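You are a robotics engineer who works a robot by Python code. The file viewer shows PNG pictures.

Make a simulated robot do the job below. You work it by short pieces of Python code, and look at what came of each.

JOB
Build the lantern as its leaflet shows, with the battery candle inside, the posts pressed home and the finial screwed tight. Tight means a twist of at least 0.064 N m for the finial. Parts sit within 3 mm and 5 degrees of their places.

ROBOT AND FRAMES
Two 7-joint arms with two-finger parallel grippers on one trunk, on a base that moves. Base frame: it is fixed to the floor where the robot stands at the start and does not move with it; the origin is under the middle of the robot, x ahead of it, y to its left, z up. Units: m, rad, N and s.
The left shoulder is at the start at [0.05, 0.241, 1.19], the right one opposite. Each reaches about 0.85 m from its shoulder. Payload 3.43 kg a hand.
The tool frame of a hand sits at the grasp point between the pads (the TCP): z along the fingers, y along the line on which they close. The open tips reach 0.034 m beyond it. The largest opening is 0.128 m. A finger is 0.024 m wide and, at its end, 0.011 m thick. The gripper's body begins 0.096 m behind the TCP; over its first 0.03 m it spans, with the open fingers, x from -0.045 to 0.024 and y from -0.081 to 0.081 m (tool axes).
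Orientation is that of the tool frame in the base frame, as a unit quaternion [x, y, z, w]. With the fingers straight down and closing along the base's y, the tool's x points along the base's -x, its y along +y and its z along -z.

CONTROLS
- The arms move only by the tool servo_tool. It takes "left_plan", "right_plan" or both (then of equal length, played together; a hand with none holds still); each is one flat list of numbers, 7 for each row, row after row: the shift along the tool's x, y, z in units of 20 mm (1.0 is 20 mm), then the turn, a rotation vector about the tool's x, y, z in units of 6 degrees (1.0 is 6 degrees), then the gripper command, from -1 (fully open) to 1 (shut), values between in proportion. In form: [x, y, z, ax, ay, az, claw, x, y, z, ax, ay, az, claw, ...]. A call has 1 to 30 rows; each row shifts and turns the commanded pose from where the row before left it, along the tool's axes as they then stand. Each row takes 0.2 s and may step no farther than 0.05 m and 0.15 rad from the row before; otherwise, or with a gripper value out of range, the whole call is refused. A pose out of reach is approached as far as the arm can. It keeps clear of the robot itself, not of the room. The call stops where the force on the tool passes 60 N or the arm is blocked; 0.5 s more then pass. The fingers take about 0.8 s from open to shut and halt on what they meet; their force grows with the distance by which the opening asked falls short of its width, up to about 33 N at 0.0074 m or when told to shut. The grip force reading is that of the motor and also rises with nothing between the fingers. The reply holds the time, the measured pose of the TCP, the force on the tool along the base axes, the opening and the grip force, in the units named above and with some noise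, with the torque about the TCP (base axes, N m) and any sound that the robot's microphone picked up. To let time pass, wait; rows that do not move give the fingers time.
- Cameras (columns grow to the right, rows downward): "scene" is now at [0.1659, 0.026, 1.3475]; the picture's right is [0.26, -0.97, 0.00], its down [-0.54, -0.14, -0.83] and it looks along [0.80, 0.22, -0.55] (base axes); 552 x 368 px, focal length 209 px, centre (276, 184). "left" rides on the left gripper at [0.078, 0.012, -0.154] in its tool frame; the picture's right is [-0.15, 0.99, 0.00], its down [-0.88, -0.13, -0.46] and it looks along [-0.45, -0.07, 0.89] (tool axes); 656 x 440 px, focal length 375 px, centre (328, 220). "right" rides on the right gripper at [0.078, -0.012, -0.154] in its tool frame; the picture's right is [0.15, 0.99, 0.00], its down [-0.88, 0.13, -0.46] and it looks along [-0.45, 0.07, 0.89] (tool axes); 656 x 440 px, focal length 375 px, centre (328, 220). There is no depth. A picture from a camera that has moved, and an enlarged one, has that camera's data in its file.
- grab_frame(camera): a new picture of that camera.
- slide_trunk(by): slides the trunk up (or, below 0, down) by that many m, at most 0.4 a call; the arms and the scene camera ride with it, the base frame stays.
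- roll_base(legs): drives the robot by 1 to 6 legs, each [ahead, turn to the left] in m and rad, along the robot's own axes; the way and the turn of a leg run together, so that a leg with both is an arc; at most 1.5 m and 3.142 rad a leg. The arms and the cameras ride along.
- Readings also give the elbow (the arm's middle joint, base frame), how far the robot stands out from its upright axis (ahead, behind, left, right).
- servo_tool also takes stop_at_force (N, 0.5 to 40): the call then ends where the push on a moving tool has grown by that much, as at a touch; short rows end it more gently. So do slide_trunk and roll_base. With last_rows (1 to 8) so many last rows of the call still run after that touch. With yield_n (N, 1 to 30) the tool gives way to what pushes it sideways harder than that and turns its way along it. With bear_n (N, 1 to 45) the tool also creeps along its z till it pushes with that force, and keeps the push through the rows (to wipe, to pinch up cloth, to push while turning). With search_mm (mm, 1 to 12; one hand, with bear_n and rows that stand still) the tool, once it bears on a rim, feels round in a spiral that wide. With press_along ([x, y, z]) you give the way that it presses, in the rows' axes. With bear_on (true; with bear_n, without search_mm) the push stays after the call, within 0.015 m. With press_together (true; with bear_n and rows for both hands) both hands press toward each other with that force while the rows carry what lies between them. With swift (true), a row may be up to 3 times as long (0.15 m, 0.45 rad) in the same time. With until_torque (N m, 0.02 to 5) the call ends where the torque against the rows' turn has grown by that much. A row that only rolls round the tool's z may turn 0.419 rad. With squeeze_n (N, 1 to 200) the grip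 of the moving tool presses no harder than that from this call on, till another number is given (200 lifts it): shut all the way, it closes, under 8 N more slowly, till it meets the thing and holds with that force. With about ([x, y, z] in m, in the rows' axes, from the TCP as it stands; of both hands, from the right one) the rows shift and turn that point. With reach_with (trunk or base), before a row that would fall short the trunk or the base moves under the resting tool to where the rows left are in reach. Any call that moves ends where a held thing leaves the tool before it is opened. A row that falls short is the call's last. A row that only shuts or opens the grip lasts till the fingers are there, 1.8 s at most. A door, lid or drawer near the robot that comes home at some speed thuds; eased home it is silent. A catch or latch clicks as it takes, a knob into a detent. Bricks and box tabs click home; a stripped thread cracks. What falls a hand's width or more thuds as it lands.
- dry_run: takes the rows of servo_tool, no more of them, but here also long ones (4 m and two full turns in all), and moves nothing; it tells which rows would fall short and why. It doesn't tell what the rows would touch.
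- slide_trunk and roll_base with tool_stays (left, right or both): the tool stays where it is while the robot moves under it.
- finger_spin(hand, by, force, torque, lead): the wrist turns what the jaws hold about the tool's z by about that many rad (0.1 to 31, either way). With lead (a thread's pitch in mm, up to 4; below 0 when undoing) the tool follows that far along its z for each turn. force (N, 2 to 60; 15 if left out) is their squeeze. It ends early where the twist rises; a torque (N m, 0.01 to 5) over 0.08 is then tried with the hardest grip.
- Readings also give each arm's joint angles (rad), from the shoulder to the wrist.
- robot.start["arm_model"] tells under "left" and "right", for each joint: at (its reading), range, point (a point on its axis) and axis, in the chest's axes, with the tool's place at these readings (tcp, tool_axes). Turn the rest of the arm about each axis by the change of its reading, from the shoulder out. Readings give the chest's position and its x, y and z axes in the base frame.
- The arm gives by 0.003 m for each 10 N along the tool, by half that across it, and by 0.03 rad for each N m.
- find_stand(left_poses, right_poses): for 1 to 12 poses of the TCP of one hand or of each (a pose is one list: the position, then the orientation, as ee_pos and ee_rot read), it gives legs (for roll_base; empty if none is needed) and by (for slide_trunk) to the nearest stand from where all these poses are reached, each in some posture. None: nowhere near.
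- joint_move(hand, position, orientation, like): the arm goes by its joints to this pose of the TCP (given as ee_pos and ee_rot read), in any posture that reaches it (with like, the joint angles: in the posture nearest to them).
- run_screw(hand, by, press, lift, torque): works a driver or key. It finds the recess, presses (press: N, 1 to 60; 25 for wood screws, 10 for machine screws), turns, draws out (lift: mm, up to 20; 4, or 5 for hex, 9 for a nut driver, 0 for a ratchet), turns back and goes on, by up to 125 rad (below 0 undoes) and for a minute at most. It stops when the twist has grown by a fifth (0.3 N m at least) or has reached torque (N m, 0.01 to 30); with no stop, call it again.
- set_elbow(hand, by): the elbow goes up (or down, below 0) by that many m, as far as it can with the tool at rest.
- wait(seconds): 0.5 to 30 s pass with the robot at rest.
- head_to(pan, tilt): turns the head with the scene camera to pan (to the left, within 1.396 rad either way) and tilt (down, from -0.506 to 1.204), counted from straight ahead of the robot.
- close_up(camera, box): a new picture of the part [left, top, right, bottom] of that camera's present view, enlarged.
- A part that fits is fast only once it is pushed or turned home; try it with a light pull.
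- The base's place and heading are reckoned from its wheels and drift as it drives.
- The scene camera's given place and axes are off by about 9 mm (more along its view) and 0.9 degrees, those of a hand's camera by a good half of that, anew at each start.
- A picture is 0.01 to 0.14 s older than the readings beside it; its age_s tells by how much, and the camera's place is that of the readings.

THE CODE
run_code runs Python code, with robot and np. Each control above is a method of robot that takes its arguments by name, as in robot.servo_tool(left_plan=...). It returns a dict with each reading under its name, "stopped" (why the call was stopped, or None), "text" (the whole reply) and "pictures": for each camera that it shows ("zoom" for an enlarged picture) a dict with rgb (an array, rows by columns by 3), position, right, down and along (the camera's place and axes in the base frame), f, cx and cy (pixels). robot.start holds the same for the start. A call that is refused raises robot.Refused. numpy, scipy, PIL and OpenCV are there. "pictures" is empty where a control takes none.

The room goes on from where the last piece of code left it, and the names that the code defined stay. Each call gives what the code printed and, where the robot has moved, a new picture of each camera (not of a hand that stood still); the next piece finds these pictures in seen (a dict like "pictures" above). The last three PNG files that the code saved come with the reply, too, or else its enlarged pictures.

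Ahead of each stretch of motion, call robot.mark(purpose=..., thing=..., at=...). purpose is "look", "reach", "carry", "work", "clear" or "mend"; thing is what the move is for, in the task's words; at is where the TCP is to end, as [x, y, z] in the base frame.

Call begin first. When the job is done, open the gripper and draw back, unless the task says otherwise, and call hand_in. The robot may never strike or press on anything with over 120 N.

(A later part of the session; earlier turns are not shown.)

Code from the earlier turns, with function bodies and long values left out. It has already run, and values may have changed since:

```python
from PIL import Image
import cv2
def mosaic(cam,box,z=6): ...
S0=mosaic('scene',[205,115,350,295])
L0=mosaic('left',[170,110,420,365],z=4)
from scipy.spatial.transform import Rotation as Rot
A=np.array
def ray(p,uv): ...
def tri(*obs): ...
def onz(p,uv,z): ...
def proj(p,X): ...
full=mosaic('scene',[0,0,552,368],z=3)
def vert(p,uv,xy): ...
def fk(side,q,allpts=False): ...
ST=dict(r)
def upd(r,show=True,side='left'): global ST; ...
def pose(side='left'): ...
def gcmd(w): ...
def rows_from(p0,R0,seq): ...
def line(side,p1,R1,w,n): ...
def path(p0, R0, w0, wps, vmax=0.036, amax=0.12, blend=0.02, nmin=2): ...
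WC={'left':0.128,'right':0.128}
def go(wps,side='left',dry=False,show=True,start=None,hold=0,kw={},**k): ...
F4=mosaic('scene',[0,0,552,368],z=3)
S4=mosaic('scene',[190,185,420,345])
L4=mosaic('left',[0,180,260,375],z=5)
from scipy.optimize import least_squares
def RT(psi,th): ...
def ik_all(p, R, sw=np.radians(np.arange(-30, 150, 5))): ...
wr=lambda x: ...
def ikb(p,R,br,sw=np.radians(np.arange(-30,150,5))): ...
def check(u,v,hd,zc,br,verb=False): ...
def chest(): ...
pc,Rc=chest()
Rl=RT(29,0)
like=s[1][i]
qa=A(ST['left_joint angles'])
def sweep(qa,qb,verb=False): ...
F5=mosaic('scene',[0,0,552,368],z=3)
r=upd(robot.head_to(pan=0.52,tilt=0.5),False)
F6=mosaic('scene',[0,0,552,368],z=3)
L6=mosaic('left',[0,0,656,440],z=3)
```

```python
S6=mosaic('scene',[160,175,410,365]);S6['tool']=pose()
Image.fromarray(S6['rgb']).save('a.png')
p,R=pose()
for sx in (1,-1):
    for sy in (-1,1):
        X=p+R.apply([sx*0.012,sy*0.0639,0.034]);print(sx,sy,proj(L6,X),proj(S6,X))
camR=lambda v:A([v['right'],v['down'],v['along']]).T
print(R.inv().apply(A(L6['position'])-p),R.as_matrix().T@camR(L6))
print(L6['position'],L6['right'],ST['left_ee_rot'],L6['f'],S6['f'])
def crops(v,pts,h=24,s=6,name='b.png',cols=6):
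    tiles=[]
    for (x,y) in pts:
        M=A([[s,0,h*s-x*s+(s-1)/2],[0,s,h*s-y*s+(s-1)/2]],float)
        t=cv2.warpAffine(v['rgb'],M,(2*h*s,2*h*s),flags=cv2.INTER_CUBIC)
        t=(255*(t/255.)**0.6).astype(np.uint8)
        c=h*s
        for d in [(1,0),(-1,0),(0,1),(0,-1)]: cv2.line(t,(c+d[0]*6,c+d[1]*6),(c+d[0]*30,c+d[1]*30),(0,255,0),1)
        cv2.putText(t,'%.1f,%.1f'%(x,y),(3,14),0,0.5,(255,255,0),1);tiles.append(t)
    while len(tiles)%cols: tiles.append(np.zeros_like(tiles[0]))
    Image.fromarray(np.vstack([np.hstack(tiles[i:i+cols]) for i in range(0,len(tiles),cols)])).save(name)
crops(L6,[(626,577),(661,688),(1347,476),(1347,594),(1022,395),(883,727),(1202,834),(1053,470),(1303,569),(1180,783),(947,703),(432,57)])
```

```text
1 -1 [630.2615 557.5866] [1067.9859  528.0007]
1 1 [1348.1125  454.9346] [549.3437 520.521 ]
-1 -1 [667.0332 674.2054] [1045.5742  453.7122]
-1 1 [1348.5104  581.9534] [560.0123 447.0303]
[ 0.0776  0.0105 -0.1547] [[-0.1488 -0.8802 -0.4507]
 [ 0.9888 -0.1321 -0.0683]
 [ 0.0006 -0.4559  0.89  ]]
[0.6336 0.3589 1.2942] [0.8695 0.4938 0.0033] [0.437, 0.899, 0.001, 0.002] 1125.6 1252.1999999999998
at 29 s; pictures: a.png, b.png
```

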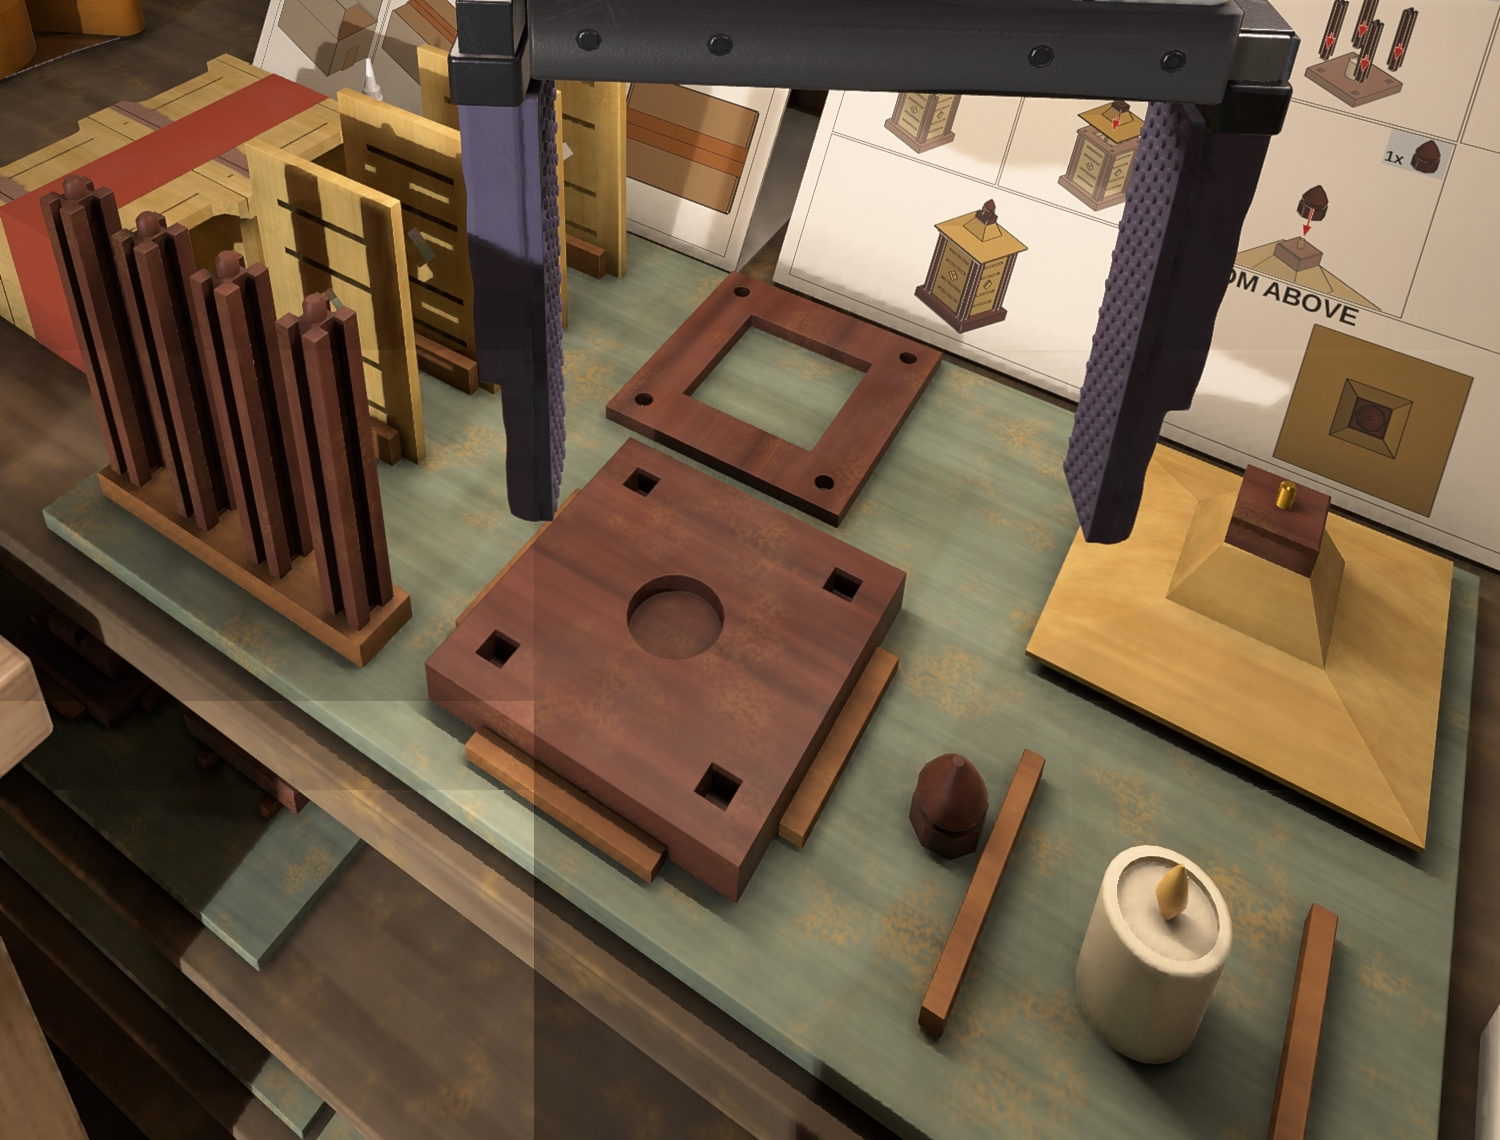

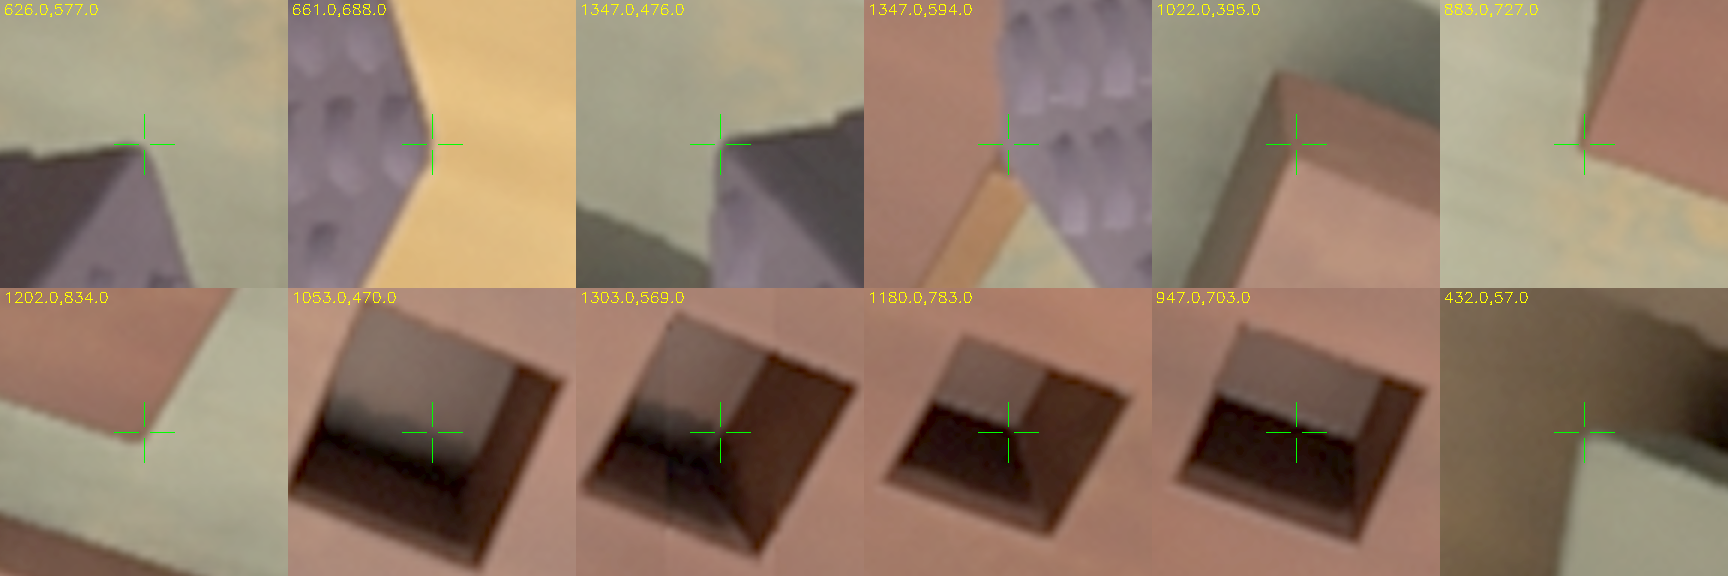

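```python
V={'S0':(S0,'s',0),'full':(full,'s',0),'L0':(L0,'l',0),'S4':(S4,'s',1),'F4':(F4,'s',1),'L4':(L4,'l',1),'F5':(F5,'s',2),'F6':(F6,'s',2),'S6':(S6,'s',2),'L6':(L6,'l',2)}
OB={'b-+':dict(S6=(741,865),L6=(1022,396),S4=(711,759),S0=(258,477),L4=(82,219),L0=(857,843)),
'b++':dict(S6=(425,663),S4=(407,598),S0=(310,353)),'b+-':dict(S6=(631,437),L6=(1202,835),S4=(563,409),S0=(516,372)),
'b--':dict(S6=(906,573),L6=(883,727.5),S4=(824,519),S0=(497,499),F5=(413,996),L0=(518,920)),
'h-+':dict(S6=(719,786),L6=(1052.3,470.3),S4=(681,693),S0=(297,457.5),L4=(130,309)),
'h++':dict(S6=(497,649),L6=(1303,569.3),S4=(469,584),S0=(331,370.5),L4=(477,497)),
'h+-':dict(S6=(641,482),L6=(1180,783.7),S4=(577,446),S0=(483,384.5),F5=(177,1080)),
'h--':dict(S6=(843,584),L6=(947.7,703.5),S4=(768,528),S0=(467,474),F5=(368,1034)),
'f-+':dict(S6=(824,482),L6=(978.5,822),S4=(738,447),S0=(564,467),L4=(98,680),F5=(345,976)),
'f++':dict(S6=(644,399),L6=(1191.5,890),S4=(567,379),S0=(568.5,381),F5=(172,1015)),
'f+-':dict(S6=(742,291),S4=(643,287),S0=(719.5,394),F5=(252,888)),
'f--':dict(S6=(907.5,357),L6=(900,990),S4=(800,342),S0=(731,482)),
'r++':dict(S6=(1026,650),L6=(756,671),S4=(935,584),S0=(489,573),L0=(475,805),F5=(501,985)),
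'r-+':dict(S6=(1424,847),L6=(380,544),S4=(1303,738),S0=(459,787),L0=(342,496),F5=(708,937)),
'r--':dict(S6=(1453,562),S4=(1305,507),S0=(792,826),F5=(695,801)),
'r+-':dict(S4=(1000,400),S0=(763,601),L0=(138,884),L6=(662,940),F5=(532,828)),
'stud':dict(S6=(1288,484),S4=(1159.5,427),S0=(640,574),L0=(182,831)),
'fin':dict(S6=(958,761),L6=(814,527),S4=(891,665),S0=(351,518),L0=(663,809)),
'flame':dict(S6=(1182,864),L6=(581,428),S4=(1102,727),S0=(281,545),L0=(664,708),F5=(585,1046)),
'B++':dict(S6=(44,511),L6=(1843,649),S4=(34,483),L4=(1241,730)),
'B--':dict(S6=(1479,576),L6=(307,834),S4=(1331,521),S0=(816,872),F5=(707,801)),
'p1':dict(S6=(315,297),S4=(324,258),S0=(332,114)),'p2':dict(S6=(228,255),S4=(242,225),S0=(345,91)),'p3':dict(S6=(149,215),S4=(166,194),S0=(357,70)),'p4':dict(S6=(76,179),S4=(94,166),S0=(368,51)),
'n1-':dict(S6=(392,208),S4=(362,194),S0=(458,135)),'n1+':dict(S6=(244,144),S4=(223,146),S0=(471.7,91)),
'n2-':dict(S4=(429,146),S0=(543,141)),'n2+':dict(S4=(295,103),S0=(549.5,96),S6=(337,95)),
'n3-':dict(S4=(486,103),S0=(628.5,147)),'n3+':dict(S4=(358,66),S0=(628,101)),
'n4-':dict(S4=(536,66),S0=(715,154)),'n4+':dict(S4=(414,33),S0=(707.5,107),S6=(418,49)),
'n1b':dict(S6=(418,464),S0=(451,330)),'n4b':dict(S6=(620,280),S4=(529,279),S0=(684,350)),
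'shelfF':dict(full=(905,98),F4=(329,239),F6=(199,138)),'lampN':dict(F4=(1533,243),F5=(697,218)),'lampF':dict(full=(921,91),F4=(665,252)),
'lTL':dict(full=(1184,371),F4=(963,475),F5=(279,530)),'lTR':dict(full=(1452,607),F4=(1361,540),F5=(731,504),F6=(1393,504)),'lBR':dict(full=(1055,850),F4=(1295,831),F5=(757,784),F6=(1286,830))}
TIP={'L6':{(1,-1):(626,577),(-1,-1):(661,688),(1,1):(1347,476),(-1,1):(1347,594)},'S6':{(1,-1):(1086,539),(-1,-1):(1063,467),(1,1):(553,518)}}
MP=A([0.078,0.012,-0.154]);al=-MP/np.linalg.norm(MP);al=A([-0.4513,-0.067,0.8898]);al/=np.linalg.norm(al)
rt=np.cross(al,[0,0,1]);rt/=np.linalg.norm(rt);rt*=np.sign(rt[1]);MR=np.c_[rt,np.cross(al,rt),al];print(MR)
def orth(M):
    u,_,vt=np.linalg.svd(M);return u@vt
def toolof(v):
    R=orth(camR(v))@MR.T;return A(v['position'])-R@MP,Rot.from_matrix(R)
S6['tc']=L6['tc']=toolof(L6);S6['w']=L6['w']=0.1278;print(L6['tc'][0],pose()[0])
def fix(v,m,od=(0,0,0),e=np.zeros(6)):
    R=orth(camR(v));p=A(v['position'])+R@m[:3]+e[:3];R=Rot.from_rotvec(e[3:]).as_matrix()@R@Rot.from_rotvec(m[3:]).as_matrix()
    Z=Rot.from_euler('z',od[2]).as_matrix();c=A([0.5,0.3,0]);p=Z@(p-c)+c+[od[0],od[1],0];R=Z@R
    d=dict(v);d.update(position=p,right=R[:,0],down=R[:,1],along=R[:,2]);return d
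SAME={'full':'S0','F4':'S4','F6':'S6'}
def BA(verb=True):
    names=list(OB);X0=A([tri(*[(V[k][0],uv) for k,uv in OB[n].items()])[0] for n in names])
    vs=[k for k in V if k not in SAME];idx={k:([i for i,n in enumerate(names) if k in OB[n]]) for k in V};uvs={k:A([OB[names[i]][k] for i in idx[k]],float)+0.5 for k in V}
    o=20+6*len(vs)
    def cams(x): return {k:fix(v,x[0:6] if c=='s' else x[6:12],x[12+3*s:15+3*s] if s<2 else (0,0,0),x[20+6*vs.index(SAME.get(k,k)):][:6]) for k,(v,c,s) in V.items()}
    def f(x):
        C=cams(x);X=x[o:].reshape(-1,3);res=[(proj(C[k],X[idx[k]])-uvs[k]).ravel() for k in V if idx[k]]
        for k,d in TIP.items():
            p,R=V[k][0]['tc']
            for (sx,sy),uv in d.items(): res.append((proj(C[k],p+R.apply([sx*(0.0112+x[18]),sy*V[k][0]['w']/2,0.034+x[19]]))-A(uv)-0.5)/2.5)
        res+=[x[0:3]/0.008,x[3:6]/0.012,x[6:9]/0.004,x[9:12]/0.007,x[12:18]/0.04,x[18:20]/0.001,(x[20:o].reshape(-1,6)/[.0005,.0005,.0005,.001,.001,.001]).ravel()]
        for grp in (('b','h'),('f-','f+'),('r',),('B',)):
            z=X[[i for i,n in enumerate(names) if n.startswith(grp)],2];res.append((z-z.mean())/0.0002)
        return np.concatenate(res)
    s=least_squares(f,np.r_[np.zeros(o),X0.ravel()],loss='soft_l1',x_scale=0.001,max_nfev=40)
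    x=s.x;sd=np.sqrt(np.diag(np.linalg.inv(s.jac.T@s.jac)));C=cams(x);X=x[o:].reshape(-1,3)
    print('scene',x[:6],'\n left',x[6:12],'\n sd',sd[:12],'\n odo',x[12:20]);print({k:round(float(np.sqrt(np.mean((proj(C[k],X[idx[k]])-uvs[k])**2))),2) for k in V if idx[k]},sd[o:o+3])
    return x,C,dict(zip(names,X))
xb,CV,PT=BA()
def setframe():
    global O,YAW,RZ
    hs=[PT[k] for k in('h-+','h++','h+-','h--')];bs=[PT[k] for k in('b-+','b++','b+-','b--')];O=np.mean(hs,0)
    du=sum(h[1]-h[0]+h[2]-h[3] for h in (hs,bs));dv=sum(h[1]+h[0]-h[2]-h[3] for h in (hs,bs))
    YAW=np.degrees(np.arctan2(du[1]-dv[0],du[0]+dv[1]));RZ=Rot.from_euler('z',YAW,degrees=True);print('O',O,'yaw',YAW)
setframe()
toT=lambda X:RZ.inv().apply(A(X)-O)
toW=lambda X:RZ.apply(A(X,float))+O
for k,X in PT.items(): print(k,np.round(toT(X)*1000,1))
```

```text
[[-0.1469 -0.8802 -0.4513]
 [ 0.9892 -0.1307 -0.067 ]
 [ 0.     -0.4563  0.8898]]
[0.6728 0.2901 1.1403] [0.674  0.2914 1.1397]
scene [-0.0052  0.0032  0.0058  0.0076  0.005  -0.0228] 
 left [-0.0025 -0.0019  0.0004  0.0015  0.0051  0.0034] 
 sd [0.0008 0.0011 0.0009 0.0013 0.0022 0.0014 0.0006 0.0008 0.0011 0.0018 0.0016 0.0021] 
 odo [-0.0162  0.0112 -0.0058 -0.0041  0.0002 -0.0087  0.0001 -0.0002]
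{'S0': 0.62, 'full': 0.96, 'L0': 0.76, 'S4': 1.89, 'F4': 0.42, 'L4': 0.52, 'F5': 0.61, 'F6': 0.72, 'S6': 8.78, 'L6': 0.67} [0.0006 0.0007 0.0019]
O [0.7703 0.2246 0.9136] yaw 7.586610260085235
b-+ [-70.1  69.5  -0.2]
b++ [69.6 69.8 -0.1]
b+- [ 69.5 -69.7  -0.1]
b-- [-70.  -69.4  -0.1]
h-+ [-50.1  50.1   0. ]
h++ [50.  50.1  0.1]
h+- [ 50.1 -50.   -0.1]
h-- [-50.1 -50.2  -0. ]
f-+ [ -14.6 -106.   -13. ]
f++ [  85.6 -105.1  -13. ]
f+- [  86.8 -205.3  -13. ]
f-- [ -13.4 -206.2  -13. ]
r++ [-122.9  -70.2  -10.9]
r-+ [-267.   -70.4  -10.9]
r-- [-267.2 -214.1  -10.9]
r+- [-122.7 -214.5  -10.8]
stud [-194.8 -142.4   58.8]
fin [-120.2    5.1   14.2]
flame [-193.3   24.7   52.5]
B++ [280.   94.6 -22.9]
B-- [-280.2 -225.   -22.8]
p1 [115.5  59.3 150.5]
p2 [159.8  59.5 150.6]
p3 [204.2  59.4 150.8]
p4 [249.3  59.4 150.6]
n1- [155.3 -17.5 127.7]
n1+ [244.7 -17.1 127.5]
n2- [155.4 -73.7 127.3]
n2+ [244.1 -73.1 127.2]
n3- [ 155.9 -129.8  127.3]
n3+ [ 243.6 -129.2  127.4]
n4- [ 156.3 -186.   126.8]
n4+ [ 254.8 -186.3  123.3]
n1b [156.6 -17.5 -21.5]
n4b [ 156.2 -185.5  -22. ]
shelfF [834.2 -44.1 496.1]
lampN [-285.5  -65.3  477.2]
lampF [292.9 -81.7 479.6]
lTL [  87.8 -395.3  227.6]
lTR [-333.8 -394.5  228. ]
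lBR [-333.6 -245.3  -32.2]
at 29 s; pictures: none, as the robot has not moved
```

```python
from scipy.ndimage import map_coordinates
OB['n3+']['S6']=OB['n4+'].pop('S6')
xb,CV,PT=BA();setframe()
def sample_edges(v,P,P2,k=4):
    if '_g' not in v: v['_g']=cv2.GaussianBlur((v['rgb']/255.)**0.7,(0,0),0.7)
    a=proj(v,P);t=proj(v,P2)-a;t/=np.linalg.norm(t,axis=1)[:,None]+1e-12;n=np.c_[-t[:,1],t[:,0]]
    o=np.arange(-k-1,k+1.01,0.5);g=0
    for dt in (-1.5,0,1.5):
        q=a[:,None]+n[:,None]*o[None,:,None]+t[:,None]*dt-0.5
        g=g+np.stack([map_coordinates(v['_g'][...,c],[q[...,1],q[...,0]],order=1,mode='nearest') for c in range(3)],-1)/3
    d=np.linalg.norm(g[:,2:]-g[:,:-2],axis=2);oo=o[1:-1];i=np.clip((d*np.exp(-0.5*(oo/(1.2*k))**2)).argmax(1),1,len(oo)-2);r_=np.arange(len(i))
    y0,y1,y2=d[r_,i-1],d[r_,i],d[r_,i+1];off=oo[i]+0.5*np.clip(0.5*(y0-y2)/(y0-2*y1+y2-1e-9),-1,1)
    H,W=v['rgb'].shape[:2];ok=(y1>0.012)&(a[:,0]>k)&(a[:,0]<W-k)&(a[:,1]>k)&(a[:,1]<H-k)
    return a+n*off[:,None],n,ok
def segs(L,step=0.002,trim=0.12):
    P=[];Q=[]
    for a,b in L:
        a=A(a,float);b=A(b,float);n=max(4,int(np.linalg.norm(b-a)/step)) if step<1 else step
        s=np.linspace(trim,1-trim,n)[:,None];P.append(a+(b-a)*s);Q.append(a+(b-a)*(s+0.01))
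    return np.vstack(P),np.vstack(Q)
def sq(c,h,z,n=8,yaw=0):
    Z=Rot.from_euler('z',yaw,degrees=True);k=[A([c[0],c[1],z])+Z.apply([a*h,b*h,0]) for a,b in((-1,1),(1,1),(1,-1),(-1,-1))]
    return segs([(k[i],k[(i+1)%4]) for i in range(4)],n)
def circ(c,r,z,a0=0,a1=360,n=40):
    t=np.radians(np.linspace(a0,a1,n,endpoint=False));f=lambda t:np.c_[c[0]+r*np.cos(t),c[1]+r*np.sin(t),np.full(n,z)]
    return f(t),f(t+0.01)
cat=lambda *L:(np.vstack([l[0] for l in L]),np.vstack([l[1] for l in L]))
mmW=lambda PQ:(toW(PQ[0]/1000),toW(PQ[1]/1000))
def efit(model,x0,sig,ks=(6,3,2),draw=None,zoom=2,pad=25):
    # model(x)-> list of (view,(P,Q)) in world coordinates
    x=A(x0,float);x0=x.copy();sig=A(sig,float)
    for k in ks:
        E=[sample_edges(v,*PQ,k) for v,PQ in model(x)]
        def f(y):
            return np.concatenate([(((proj(v,PQ[0])-e[0])*e[1]).sum(1))[e[2]] for (v,PQ),e in zip(model(y),E)]+[(y-x0)/sig])
        s=least_squares(f,x,loss='cauchy',f_scale=max(0.6,k/4),x_scale=sig);x=s.x
    rr=s.fun[:-len(x)];print('fit',np.round(x,2),'med',round(float(np.median(np.abs(rr))),2),'in',round(float(np.mean(np.abs(rr)<0.8)),2),len(rr))
    if draw: overlay(model(x),draw,zoom,pad)
    return x
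def overlay(items,name,zoom=2,pad=25):
    ims=[]
    for v,PQ in items:
        a=proj(v,PQ[0]);H,W=v['rgb'].shape[:2];l,t=np.maximum(a.min(0)-pad,0).astype(int);r_,b=np.minimum(a.max(0)+pad,[W,H]).astype(int)
        z=min(zoom,1600/len(items)/(r_-l),900/(b-t))
        im=cv2.resize((255*(v['rgb'][t:b,l:r_]/255.)**0.65).astype(np.uint8),None,fx=z,fy=z,interpolation=cv2.INTER_CUBIC)
        for q in a: cv2.circle(im,(int(((q[0]-l)*z-.5)*16),int(((q[1]-t)*z-.5)*16)),12,(0,255,0),-1,cv2.LINE_AA,4)
        ims.append(im)
    h=max(i.shape[0] for i in ims);Image.fromarray(np.hstack([np.pad(i,((0,h-i.shape[0]),(0,4),(0,0))) for i in ims])).save(name)
vs=[CV['S6'],CV['L6'],CV['S0']]
x=efit(lambda x:[(v,mmW(cat(circ(x[:2],x[2],0),*[sq((a*50,b*50),x[3],0) for a in(-1,1) for b in(-1,1)]))) for v in vs],[0,0,19.5,6],[2,2,2,1],draw='a.png')
for uv in [(1101,880),(1231,935),(1140,845),(1190,975)]: print(toT(onz(CV['S6'],uv,O[2]+0.032))*1000)
xc=efit(lambda x:[(v,mmW(circ(x[:2],x[2],x[3]))) for v in vs+[CV['L0']]],[-193.3,24.7,18,32],[2,2,2,5],ks=(8,4,2),draw='b.png',zoom=3)
for k in ('shelfF','lampF'): print(toT(PT[k]))
print(toT(onz(CV['F5'],(928,186),PT['shelfF'][2])),toT(onz(CV['F5'],(0,130),PT['shelfF'][2])))
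```

```text
scene [-0.0052  0.0032  0.0058  0.0076  0.005  -0.0229] 
 left [-0.0025 -0.0018  0.0004  0.0016  0.0051  0.0033] 
 sd [0.0008 0.0011 0.0009 0.0013 0.0022 0.0014 0.0006 0.0008 0.0011 0.0018 0.0016 0.002 ] 
 odo [-0.0163  0.0111 -0.0059 -0.0041  0.0003 -0.0088  0.0001 -0.0002]
{'S0': 0.62, 'full': 0.97, 'L0': 0.76, 'S4': 0.7, 'F4': 0.41, 'L4': 0.52, 'F5': 0.61, 'F6': 0.77, 'S6': 0.47, 'L6': 0.66} [0.0006 0.0007 0.0019]
O [0.7703 0.2246 0.9136] yaw 7.591983694833881
fit [-0.03  0.2  19.47  6.27] med 0.5 in 0.76 503
[-173.7256   29.2336   32.    ]
[-211.1351   23.8955   32.    ]
[-181.2347   12.0044   32.    ]
[-203.1627   41.56     32.    ]
fit [-193.07   24.93   18.75   29.77] med 0.41 in 0.71 160
[ 0.8341 -0.0441  0.4962]
[ 0.2928 -0.0817  0.4797]
[-0.3968 -0.0573  0.4962] [-0.0291 -0.0832  0.4962]
at 29 s; pictures: a.png, b.png
```

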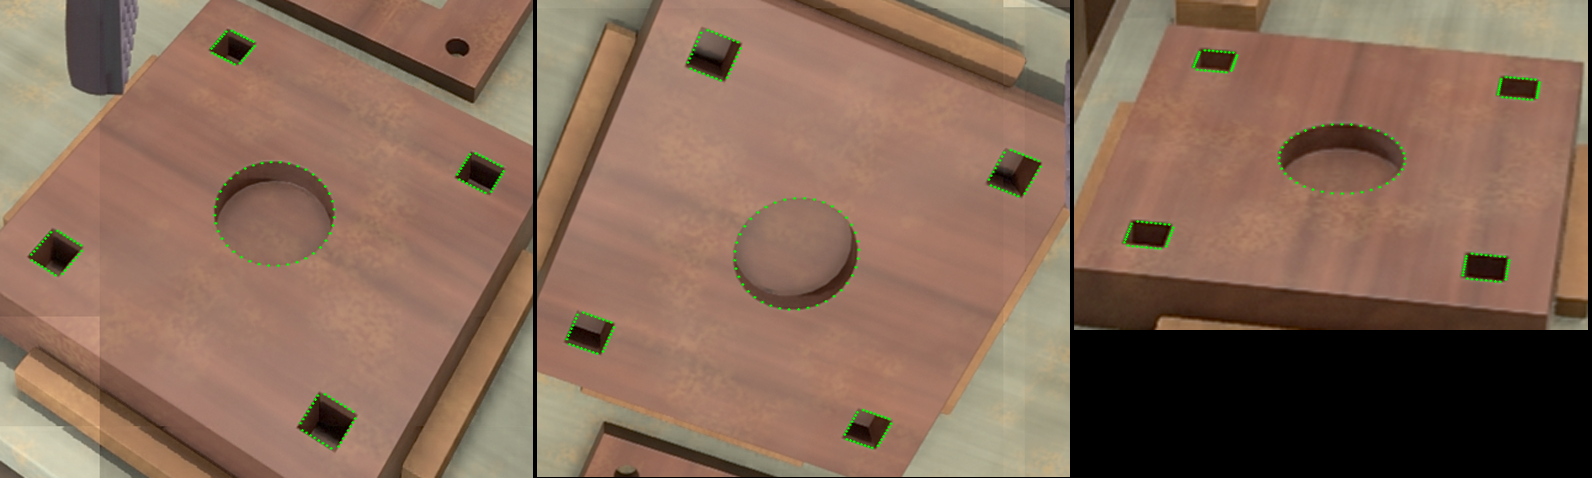

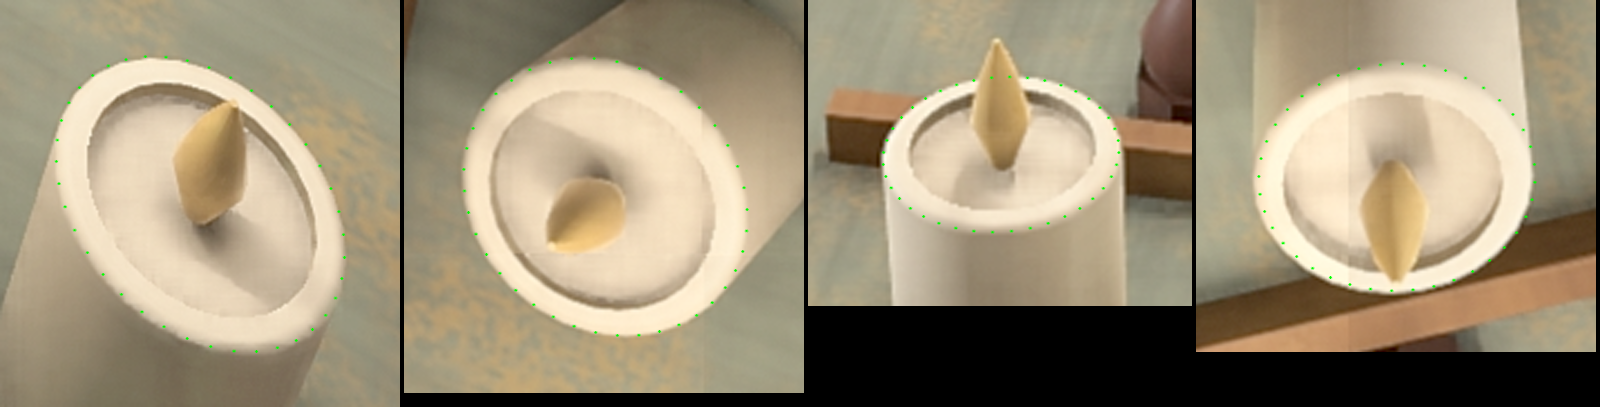

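```python
def TP(u,v,z): return toW(A([u,v,z])/1000.)
def TR(psi,th=0): return RZ*RT(psi,th)
def pose(side='left'):
    if side=='left': return toolof(robot.grab_frame(camera='left')['pictures']['left'])
    return A(ST[side+'_ee_pos']),Rot.from_quat(ST[side+'_ee_rot'])
def where(Rn=None):
    p,R=pose();pe,Re=A(ST['left_ee_pos']),Rot.from_quat(ST['left_ee_rot'])
    f=lambda R:np.round(np.degrees(RZ.inv().apply((R*Rn.inv()).as_rotvec())),2) if Rn is not None else ''
    print('cam-tool',np.round(toT(p)*1000,1),f(R),' ee',np.round(toT(pe)*1000,1),f(Re),'chest',ST['chest position'])
def snap(cam,box=None,z=None):
    if cam=='left': v=mosaic('left',box or [0,0,656,380],z=z or 3)
    else: v=mosaic('scene',box or [160,175,410,365],z=z or 6)
    v['tc']=pose();v['w']=ST['left_gripper_width'];v['ee']=(A(ST['left_ee_pos']),Rot.from_quat(ST['left_ee_rot']))
    c=fix(v,xb[6:12] if cam=='left' else xb[:6]);c['raw']=v;return c
def save(v,n): Image.fromarray(v['rgb']).save(n)
print([pose()[0] for i in range(3)])
Rg=TR(-90)
robot.mark(purpose='reach',thing='battery candle',at=TP(-193.1,24.9,36).tolist())
r=go([(TP(-193.1,24.9,115),Rg,0.075),(TP(-193.1,24.9,36),Rg,0.065)],blend=0.04)
where(Rg)
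L7=snap('left');S7=snap('scene');save(L7,'a.png');save(S7,'b.png')
```

```text
[array([0.6728, 0.2901, 1.1403]), array([0.6728, 0.2901, 1.1403]), array([0.6728, 0.2901, 1.1403])]
t 31.2 stop None pos [0.5769 0.2248 0.9497] F [-0.6, -0.2, 0.1] M [-0.03, 0.02, -0.02] w 0.0658 gf 0.0
  q [1.637, 0.333, -1.662, 1.735, 1.62, -1.494, 1.37] elbow [0.8537, 0.3424, 1.2085]
  > left joints allow a turn about the tool's z of: [4.363, -1.571]
cam-tool [-192.9   25.2   35.6] [-0.13 -0.05 -0.02]  ee [-191.7   25.7   36.1] [-0.09 -0.08  0.11] chest [0.477, 0.6338, 1.1896]
at 31 s; pictures: scene, left, a.png, b.png
```

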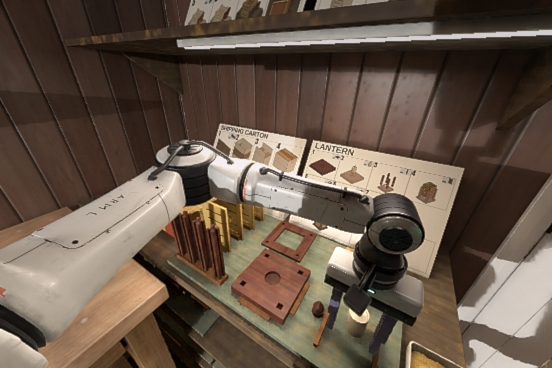

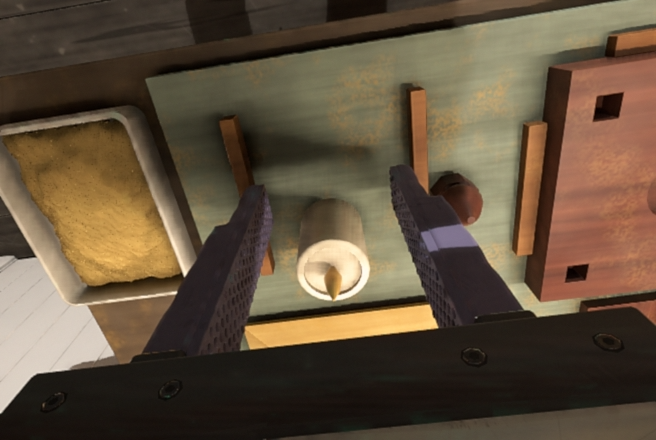

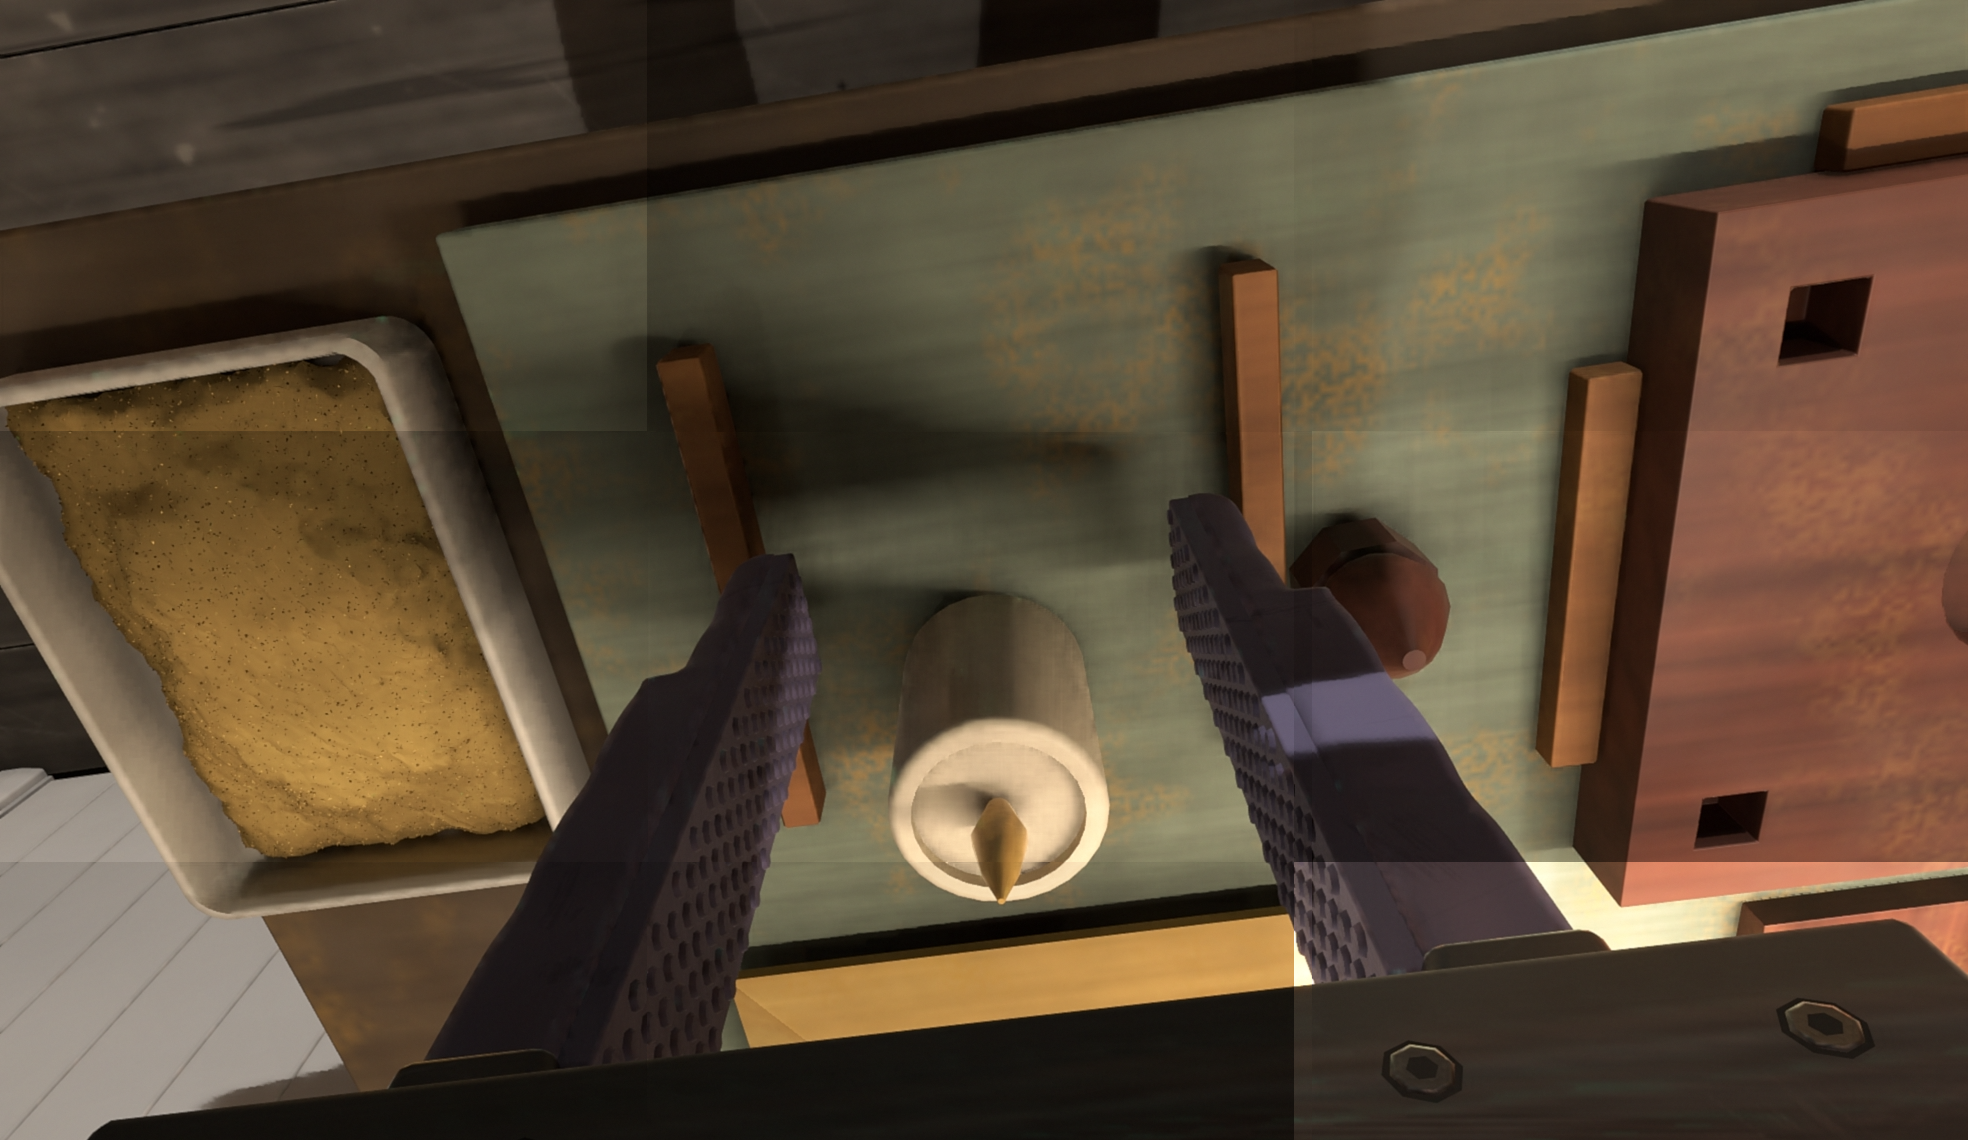

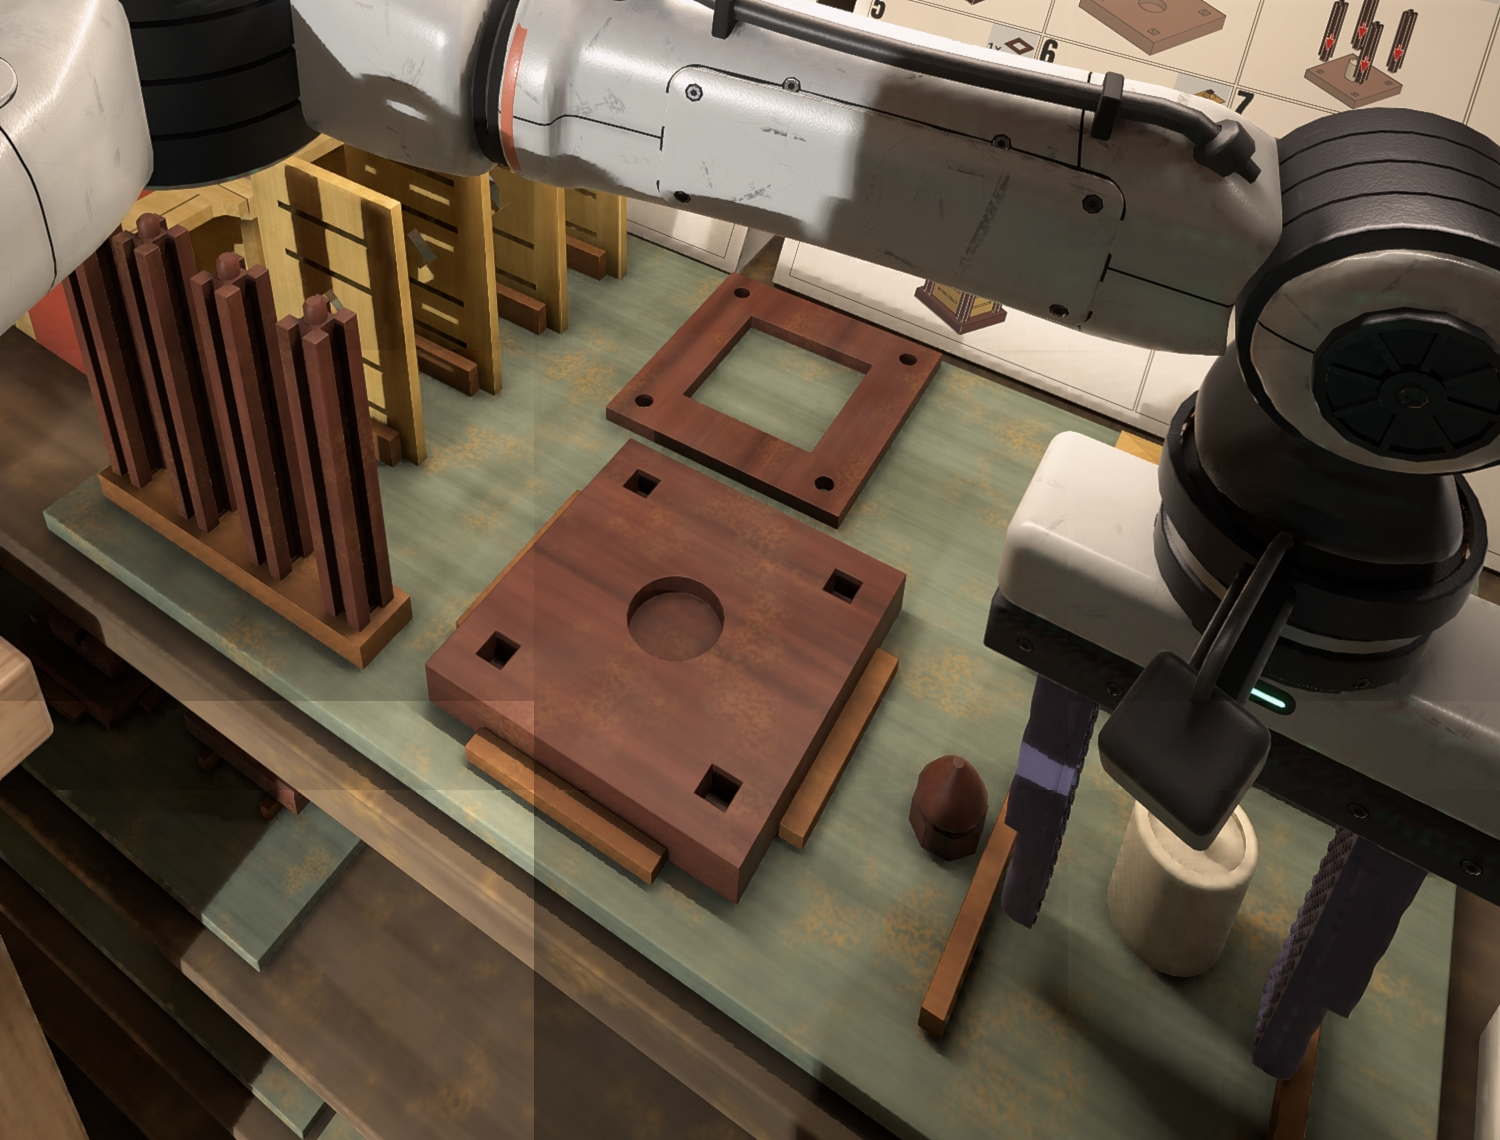

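```python
print(r['text'])
V['L7']=(L7['raw'],'l',2);V['S7']=(S7['raw'],'s',2)
for k,uv in {'b-+':(1716,211),'b--':(1622,906),'h-+':(1825,321),'h--':(1732,819),'fin':(1414,659),'r-+':(735,986)}.items(): print(k,proj(L7,PT[k])-uv)
for k,uv in {'b-+':(1716,211),'b--':(1622,906),'h-+':(1825,321),'h--':(1732,819),'fin':(1414,659)}.items(): OB[k]['L7']=uv
OB['B-+']=dict(L6=(432,57),S0=(91,780),L7=(436,237))
TIP['L7']={(1,-1):(793,554),(1,1):(1170,501)}
del V['S7']
xb,CV,PT=BA();setframe();L7=CV['L7'];S7=fix(S7['raw'],xb[:6])
c=toT(onz(L7,(1002,903),O[2]+0.0525))*1000;print(c)
xc=efit(lambda x:[(L7,mmW(circ(x[:2],x[2],29.8))),(S7,mmW(cat(circ(x[:2],x[2],29.8,60,260),circ(x[:2],x[2],-20.5,60,180))))],[c[0],c[1],18.75],[3,3,1],ks=(8,4,2),draw='b.png',zoom=3)
```

```text
clock: 31.2
left_ee_pos: [0.5769, 0.2248, 0.9497]
left_ee_rot: [0.658, 0.753, 0.0, 0.001]
left_wrist_force: [-0.6, -0.2, 0.1]
left_moment: [-0.03, 0.02, -0.02]
left_gripper_width: 0.0658
left_grasp_force: 0.0
left_joint angles: [1.637, 0.333, -1.662, 1.735, 1.62, -1.494, 1.37]
left_elbow: [0.8537, 0.3424, 1.2085]
right_ee_pos: [0.3228, 0.3955, 0.5494]
right_ee_rot: [0.647, 0.763, -0.001, 0.0]
right_wrist_force: [0.5, -0.9, 0.4]
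right_moment: [-0.02, -0.04, 0.01]
right_gripper_width: 0.0208
right_grasp_force: 0.1
right_joint angles: [-0.405, 0.143, -0.295, 1.676, 0.01, -1.248, 0.319]
right_elbow: [0.195, 0.6401, 0.9013]
left joints allow a turn about the tool's z of: [4.363, -1.571]
trunk travel left (down, up): [-0.361, 0.041]
robot x, y, heading: [0.4796, 0.6325, -1.409]
stands out: [0.466, 0.28, 0.378, 0.337]
chest position: [0.477, 0.6338, 1.1896]
chest axes: [[0.1606, -0.987, 0.0], [0.987, 0.1606, 0.0], [0.0, 0.0, 1.0]]
head pan, tilt: [0.52, 0.501]
b-+ [4.503  4.9784]
b-- [2.3491 0.3299]
h-+ [4.8412 1.1071]
h-- [2.9992 2.033 ]
fin [4.7334 2.0797]
r-+ [-1.9223 -3.9521]
scene [-0.0054  0.0032  0.0055  0.0075  0.006  -0.0226] 
 left [-0.0021 -0.0017  0.0004  0.0019  0.0042  0.0043] 
 sd [0.0007 0.0011 0.0009 0.0011 0.002  0.0013 0.0005 0.0007 0.0011 0.0015 0.0014 0.0018] 
 odo [-0.0168  0.0116 -0.0057 -0.0039  0.0003 -0.0088  0.     -0.0002]
{'S0': 0.63, 'full': 1.02, 'L0': 0.77, 'S4': 0.7, 'F4': 0.42, 'L4': 0.56, 'F5': 0.61, 'F6': 0.79, 'S6': 0.51, 'L6': 0.61, 'L7': 0.37} [0.0004 0.0005 0.0015]
O [0.7701 0.2246 0.9135] yaw 7.540640068230273
[-195.2921   -5.6226   52.5   ]
fit [-194.96   -4.62   18.65] med 0.57 in 0.6 118
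at 31 s; pictures: b.png
```

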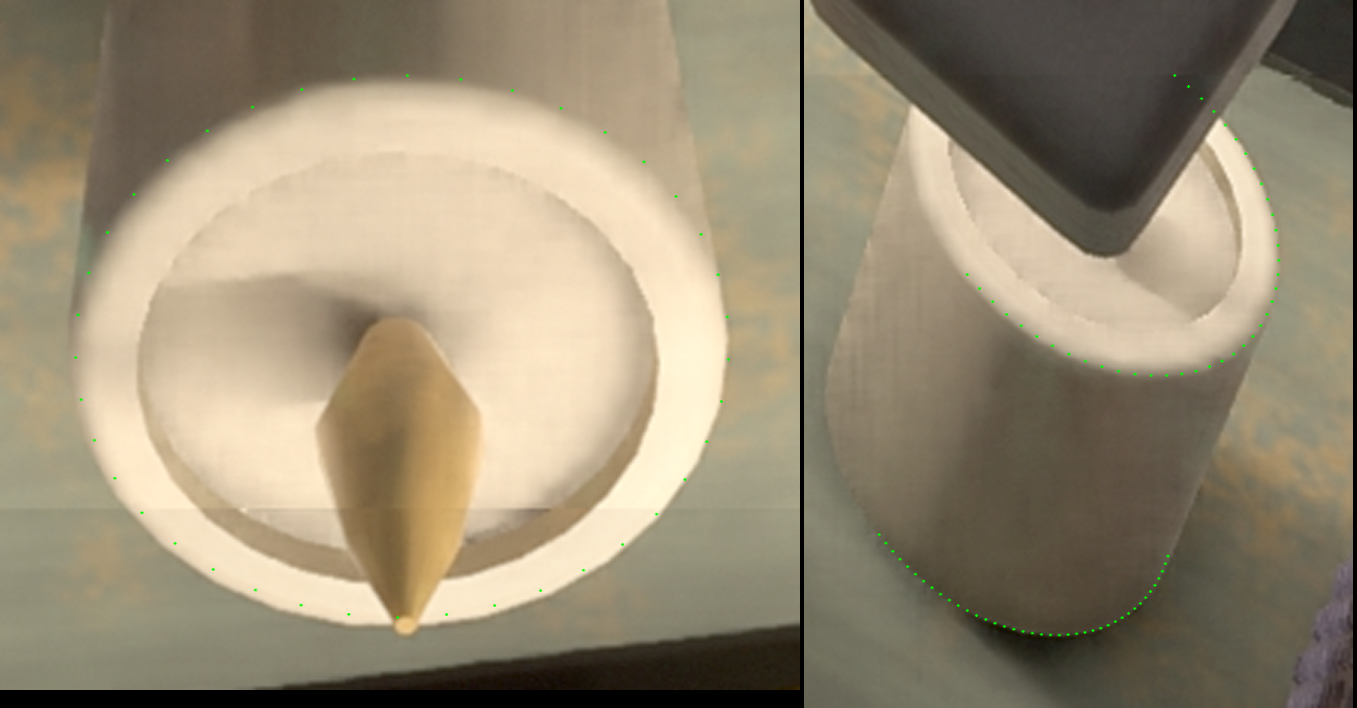

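```python
Rg=TR(-90)
robot.mark(purpose='reach',thing='battery candle',at=TP(-195.1,-5.2,36).tolist())
r=go([(TP(-195.1,-5.2,36),Rg,0.056)]);where(Rg)
L8=snap('left',[230,110,430,290],3)
xc=efit(lambda x:[(L8,mmW(circ(x[:2],x[2],29.8)))],[-195.1,-5.2,18.75],[3,3,1],ks=(8,4,2),draw='b.png',zoom=2,pad=150)
def grip(w,n=1,**kw):
    WC['left']=w;return upd(robot.servo_tool(left_plan=[0,0,0,0,0,0,gcmd(w)]*n,**kw))
px=proj(L8,TP(-195.1+16,-5.2,31)).astype(int);print(L8['rgb'][px[1],px[0]])
if np.abs(xc[:2]-[-195.1,-5.2]).max()<1.5 and L8['rgb'][px[1],px[0]].min()>140:
    grip(0,squeeze_n=20);where(Rg)
```

```text
t 32.6 stop None pos [0.5795 0.1956 0.9504] F [-0.1, -0.7, -0.1] M [0.0, 0.01, 0.03] w 0.0552 gf 0.0
  q [1.627, 0.295, -1.653, 1.6, 1.625, -1.508, 1.272] elbow [0.8436, 0.3358, 1.2075]
  > left joints allow a turn about the tool's z of: [4.189, -1.745]
cam-tool [-195.5   -5.6   36. ] [ 0.35 -0.24  0.06]  ee [-192.7   -3.7   36.9] [ 0.24 -0.1   0.  ] chest [0.4771, 0.6339, 1.1896]
fit [-196.36   -5.84   18.77] med 0.34 in 0.89 28
[71 59 43]
at 33 s; pictures: scene, left, b.png
```

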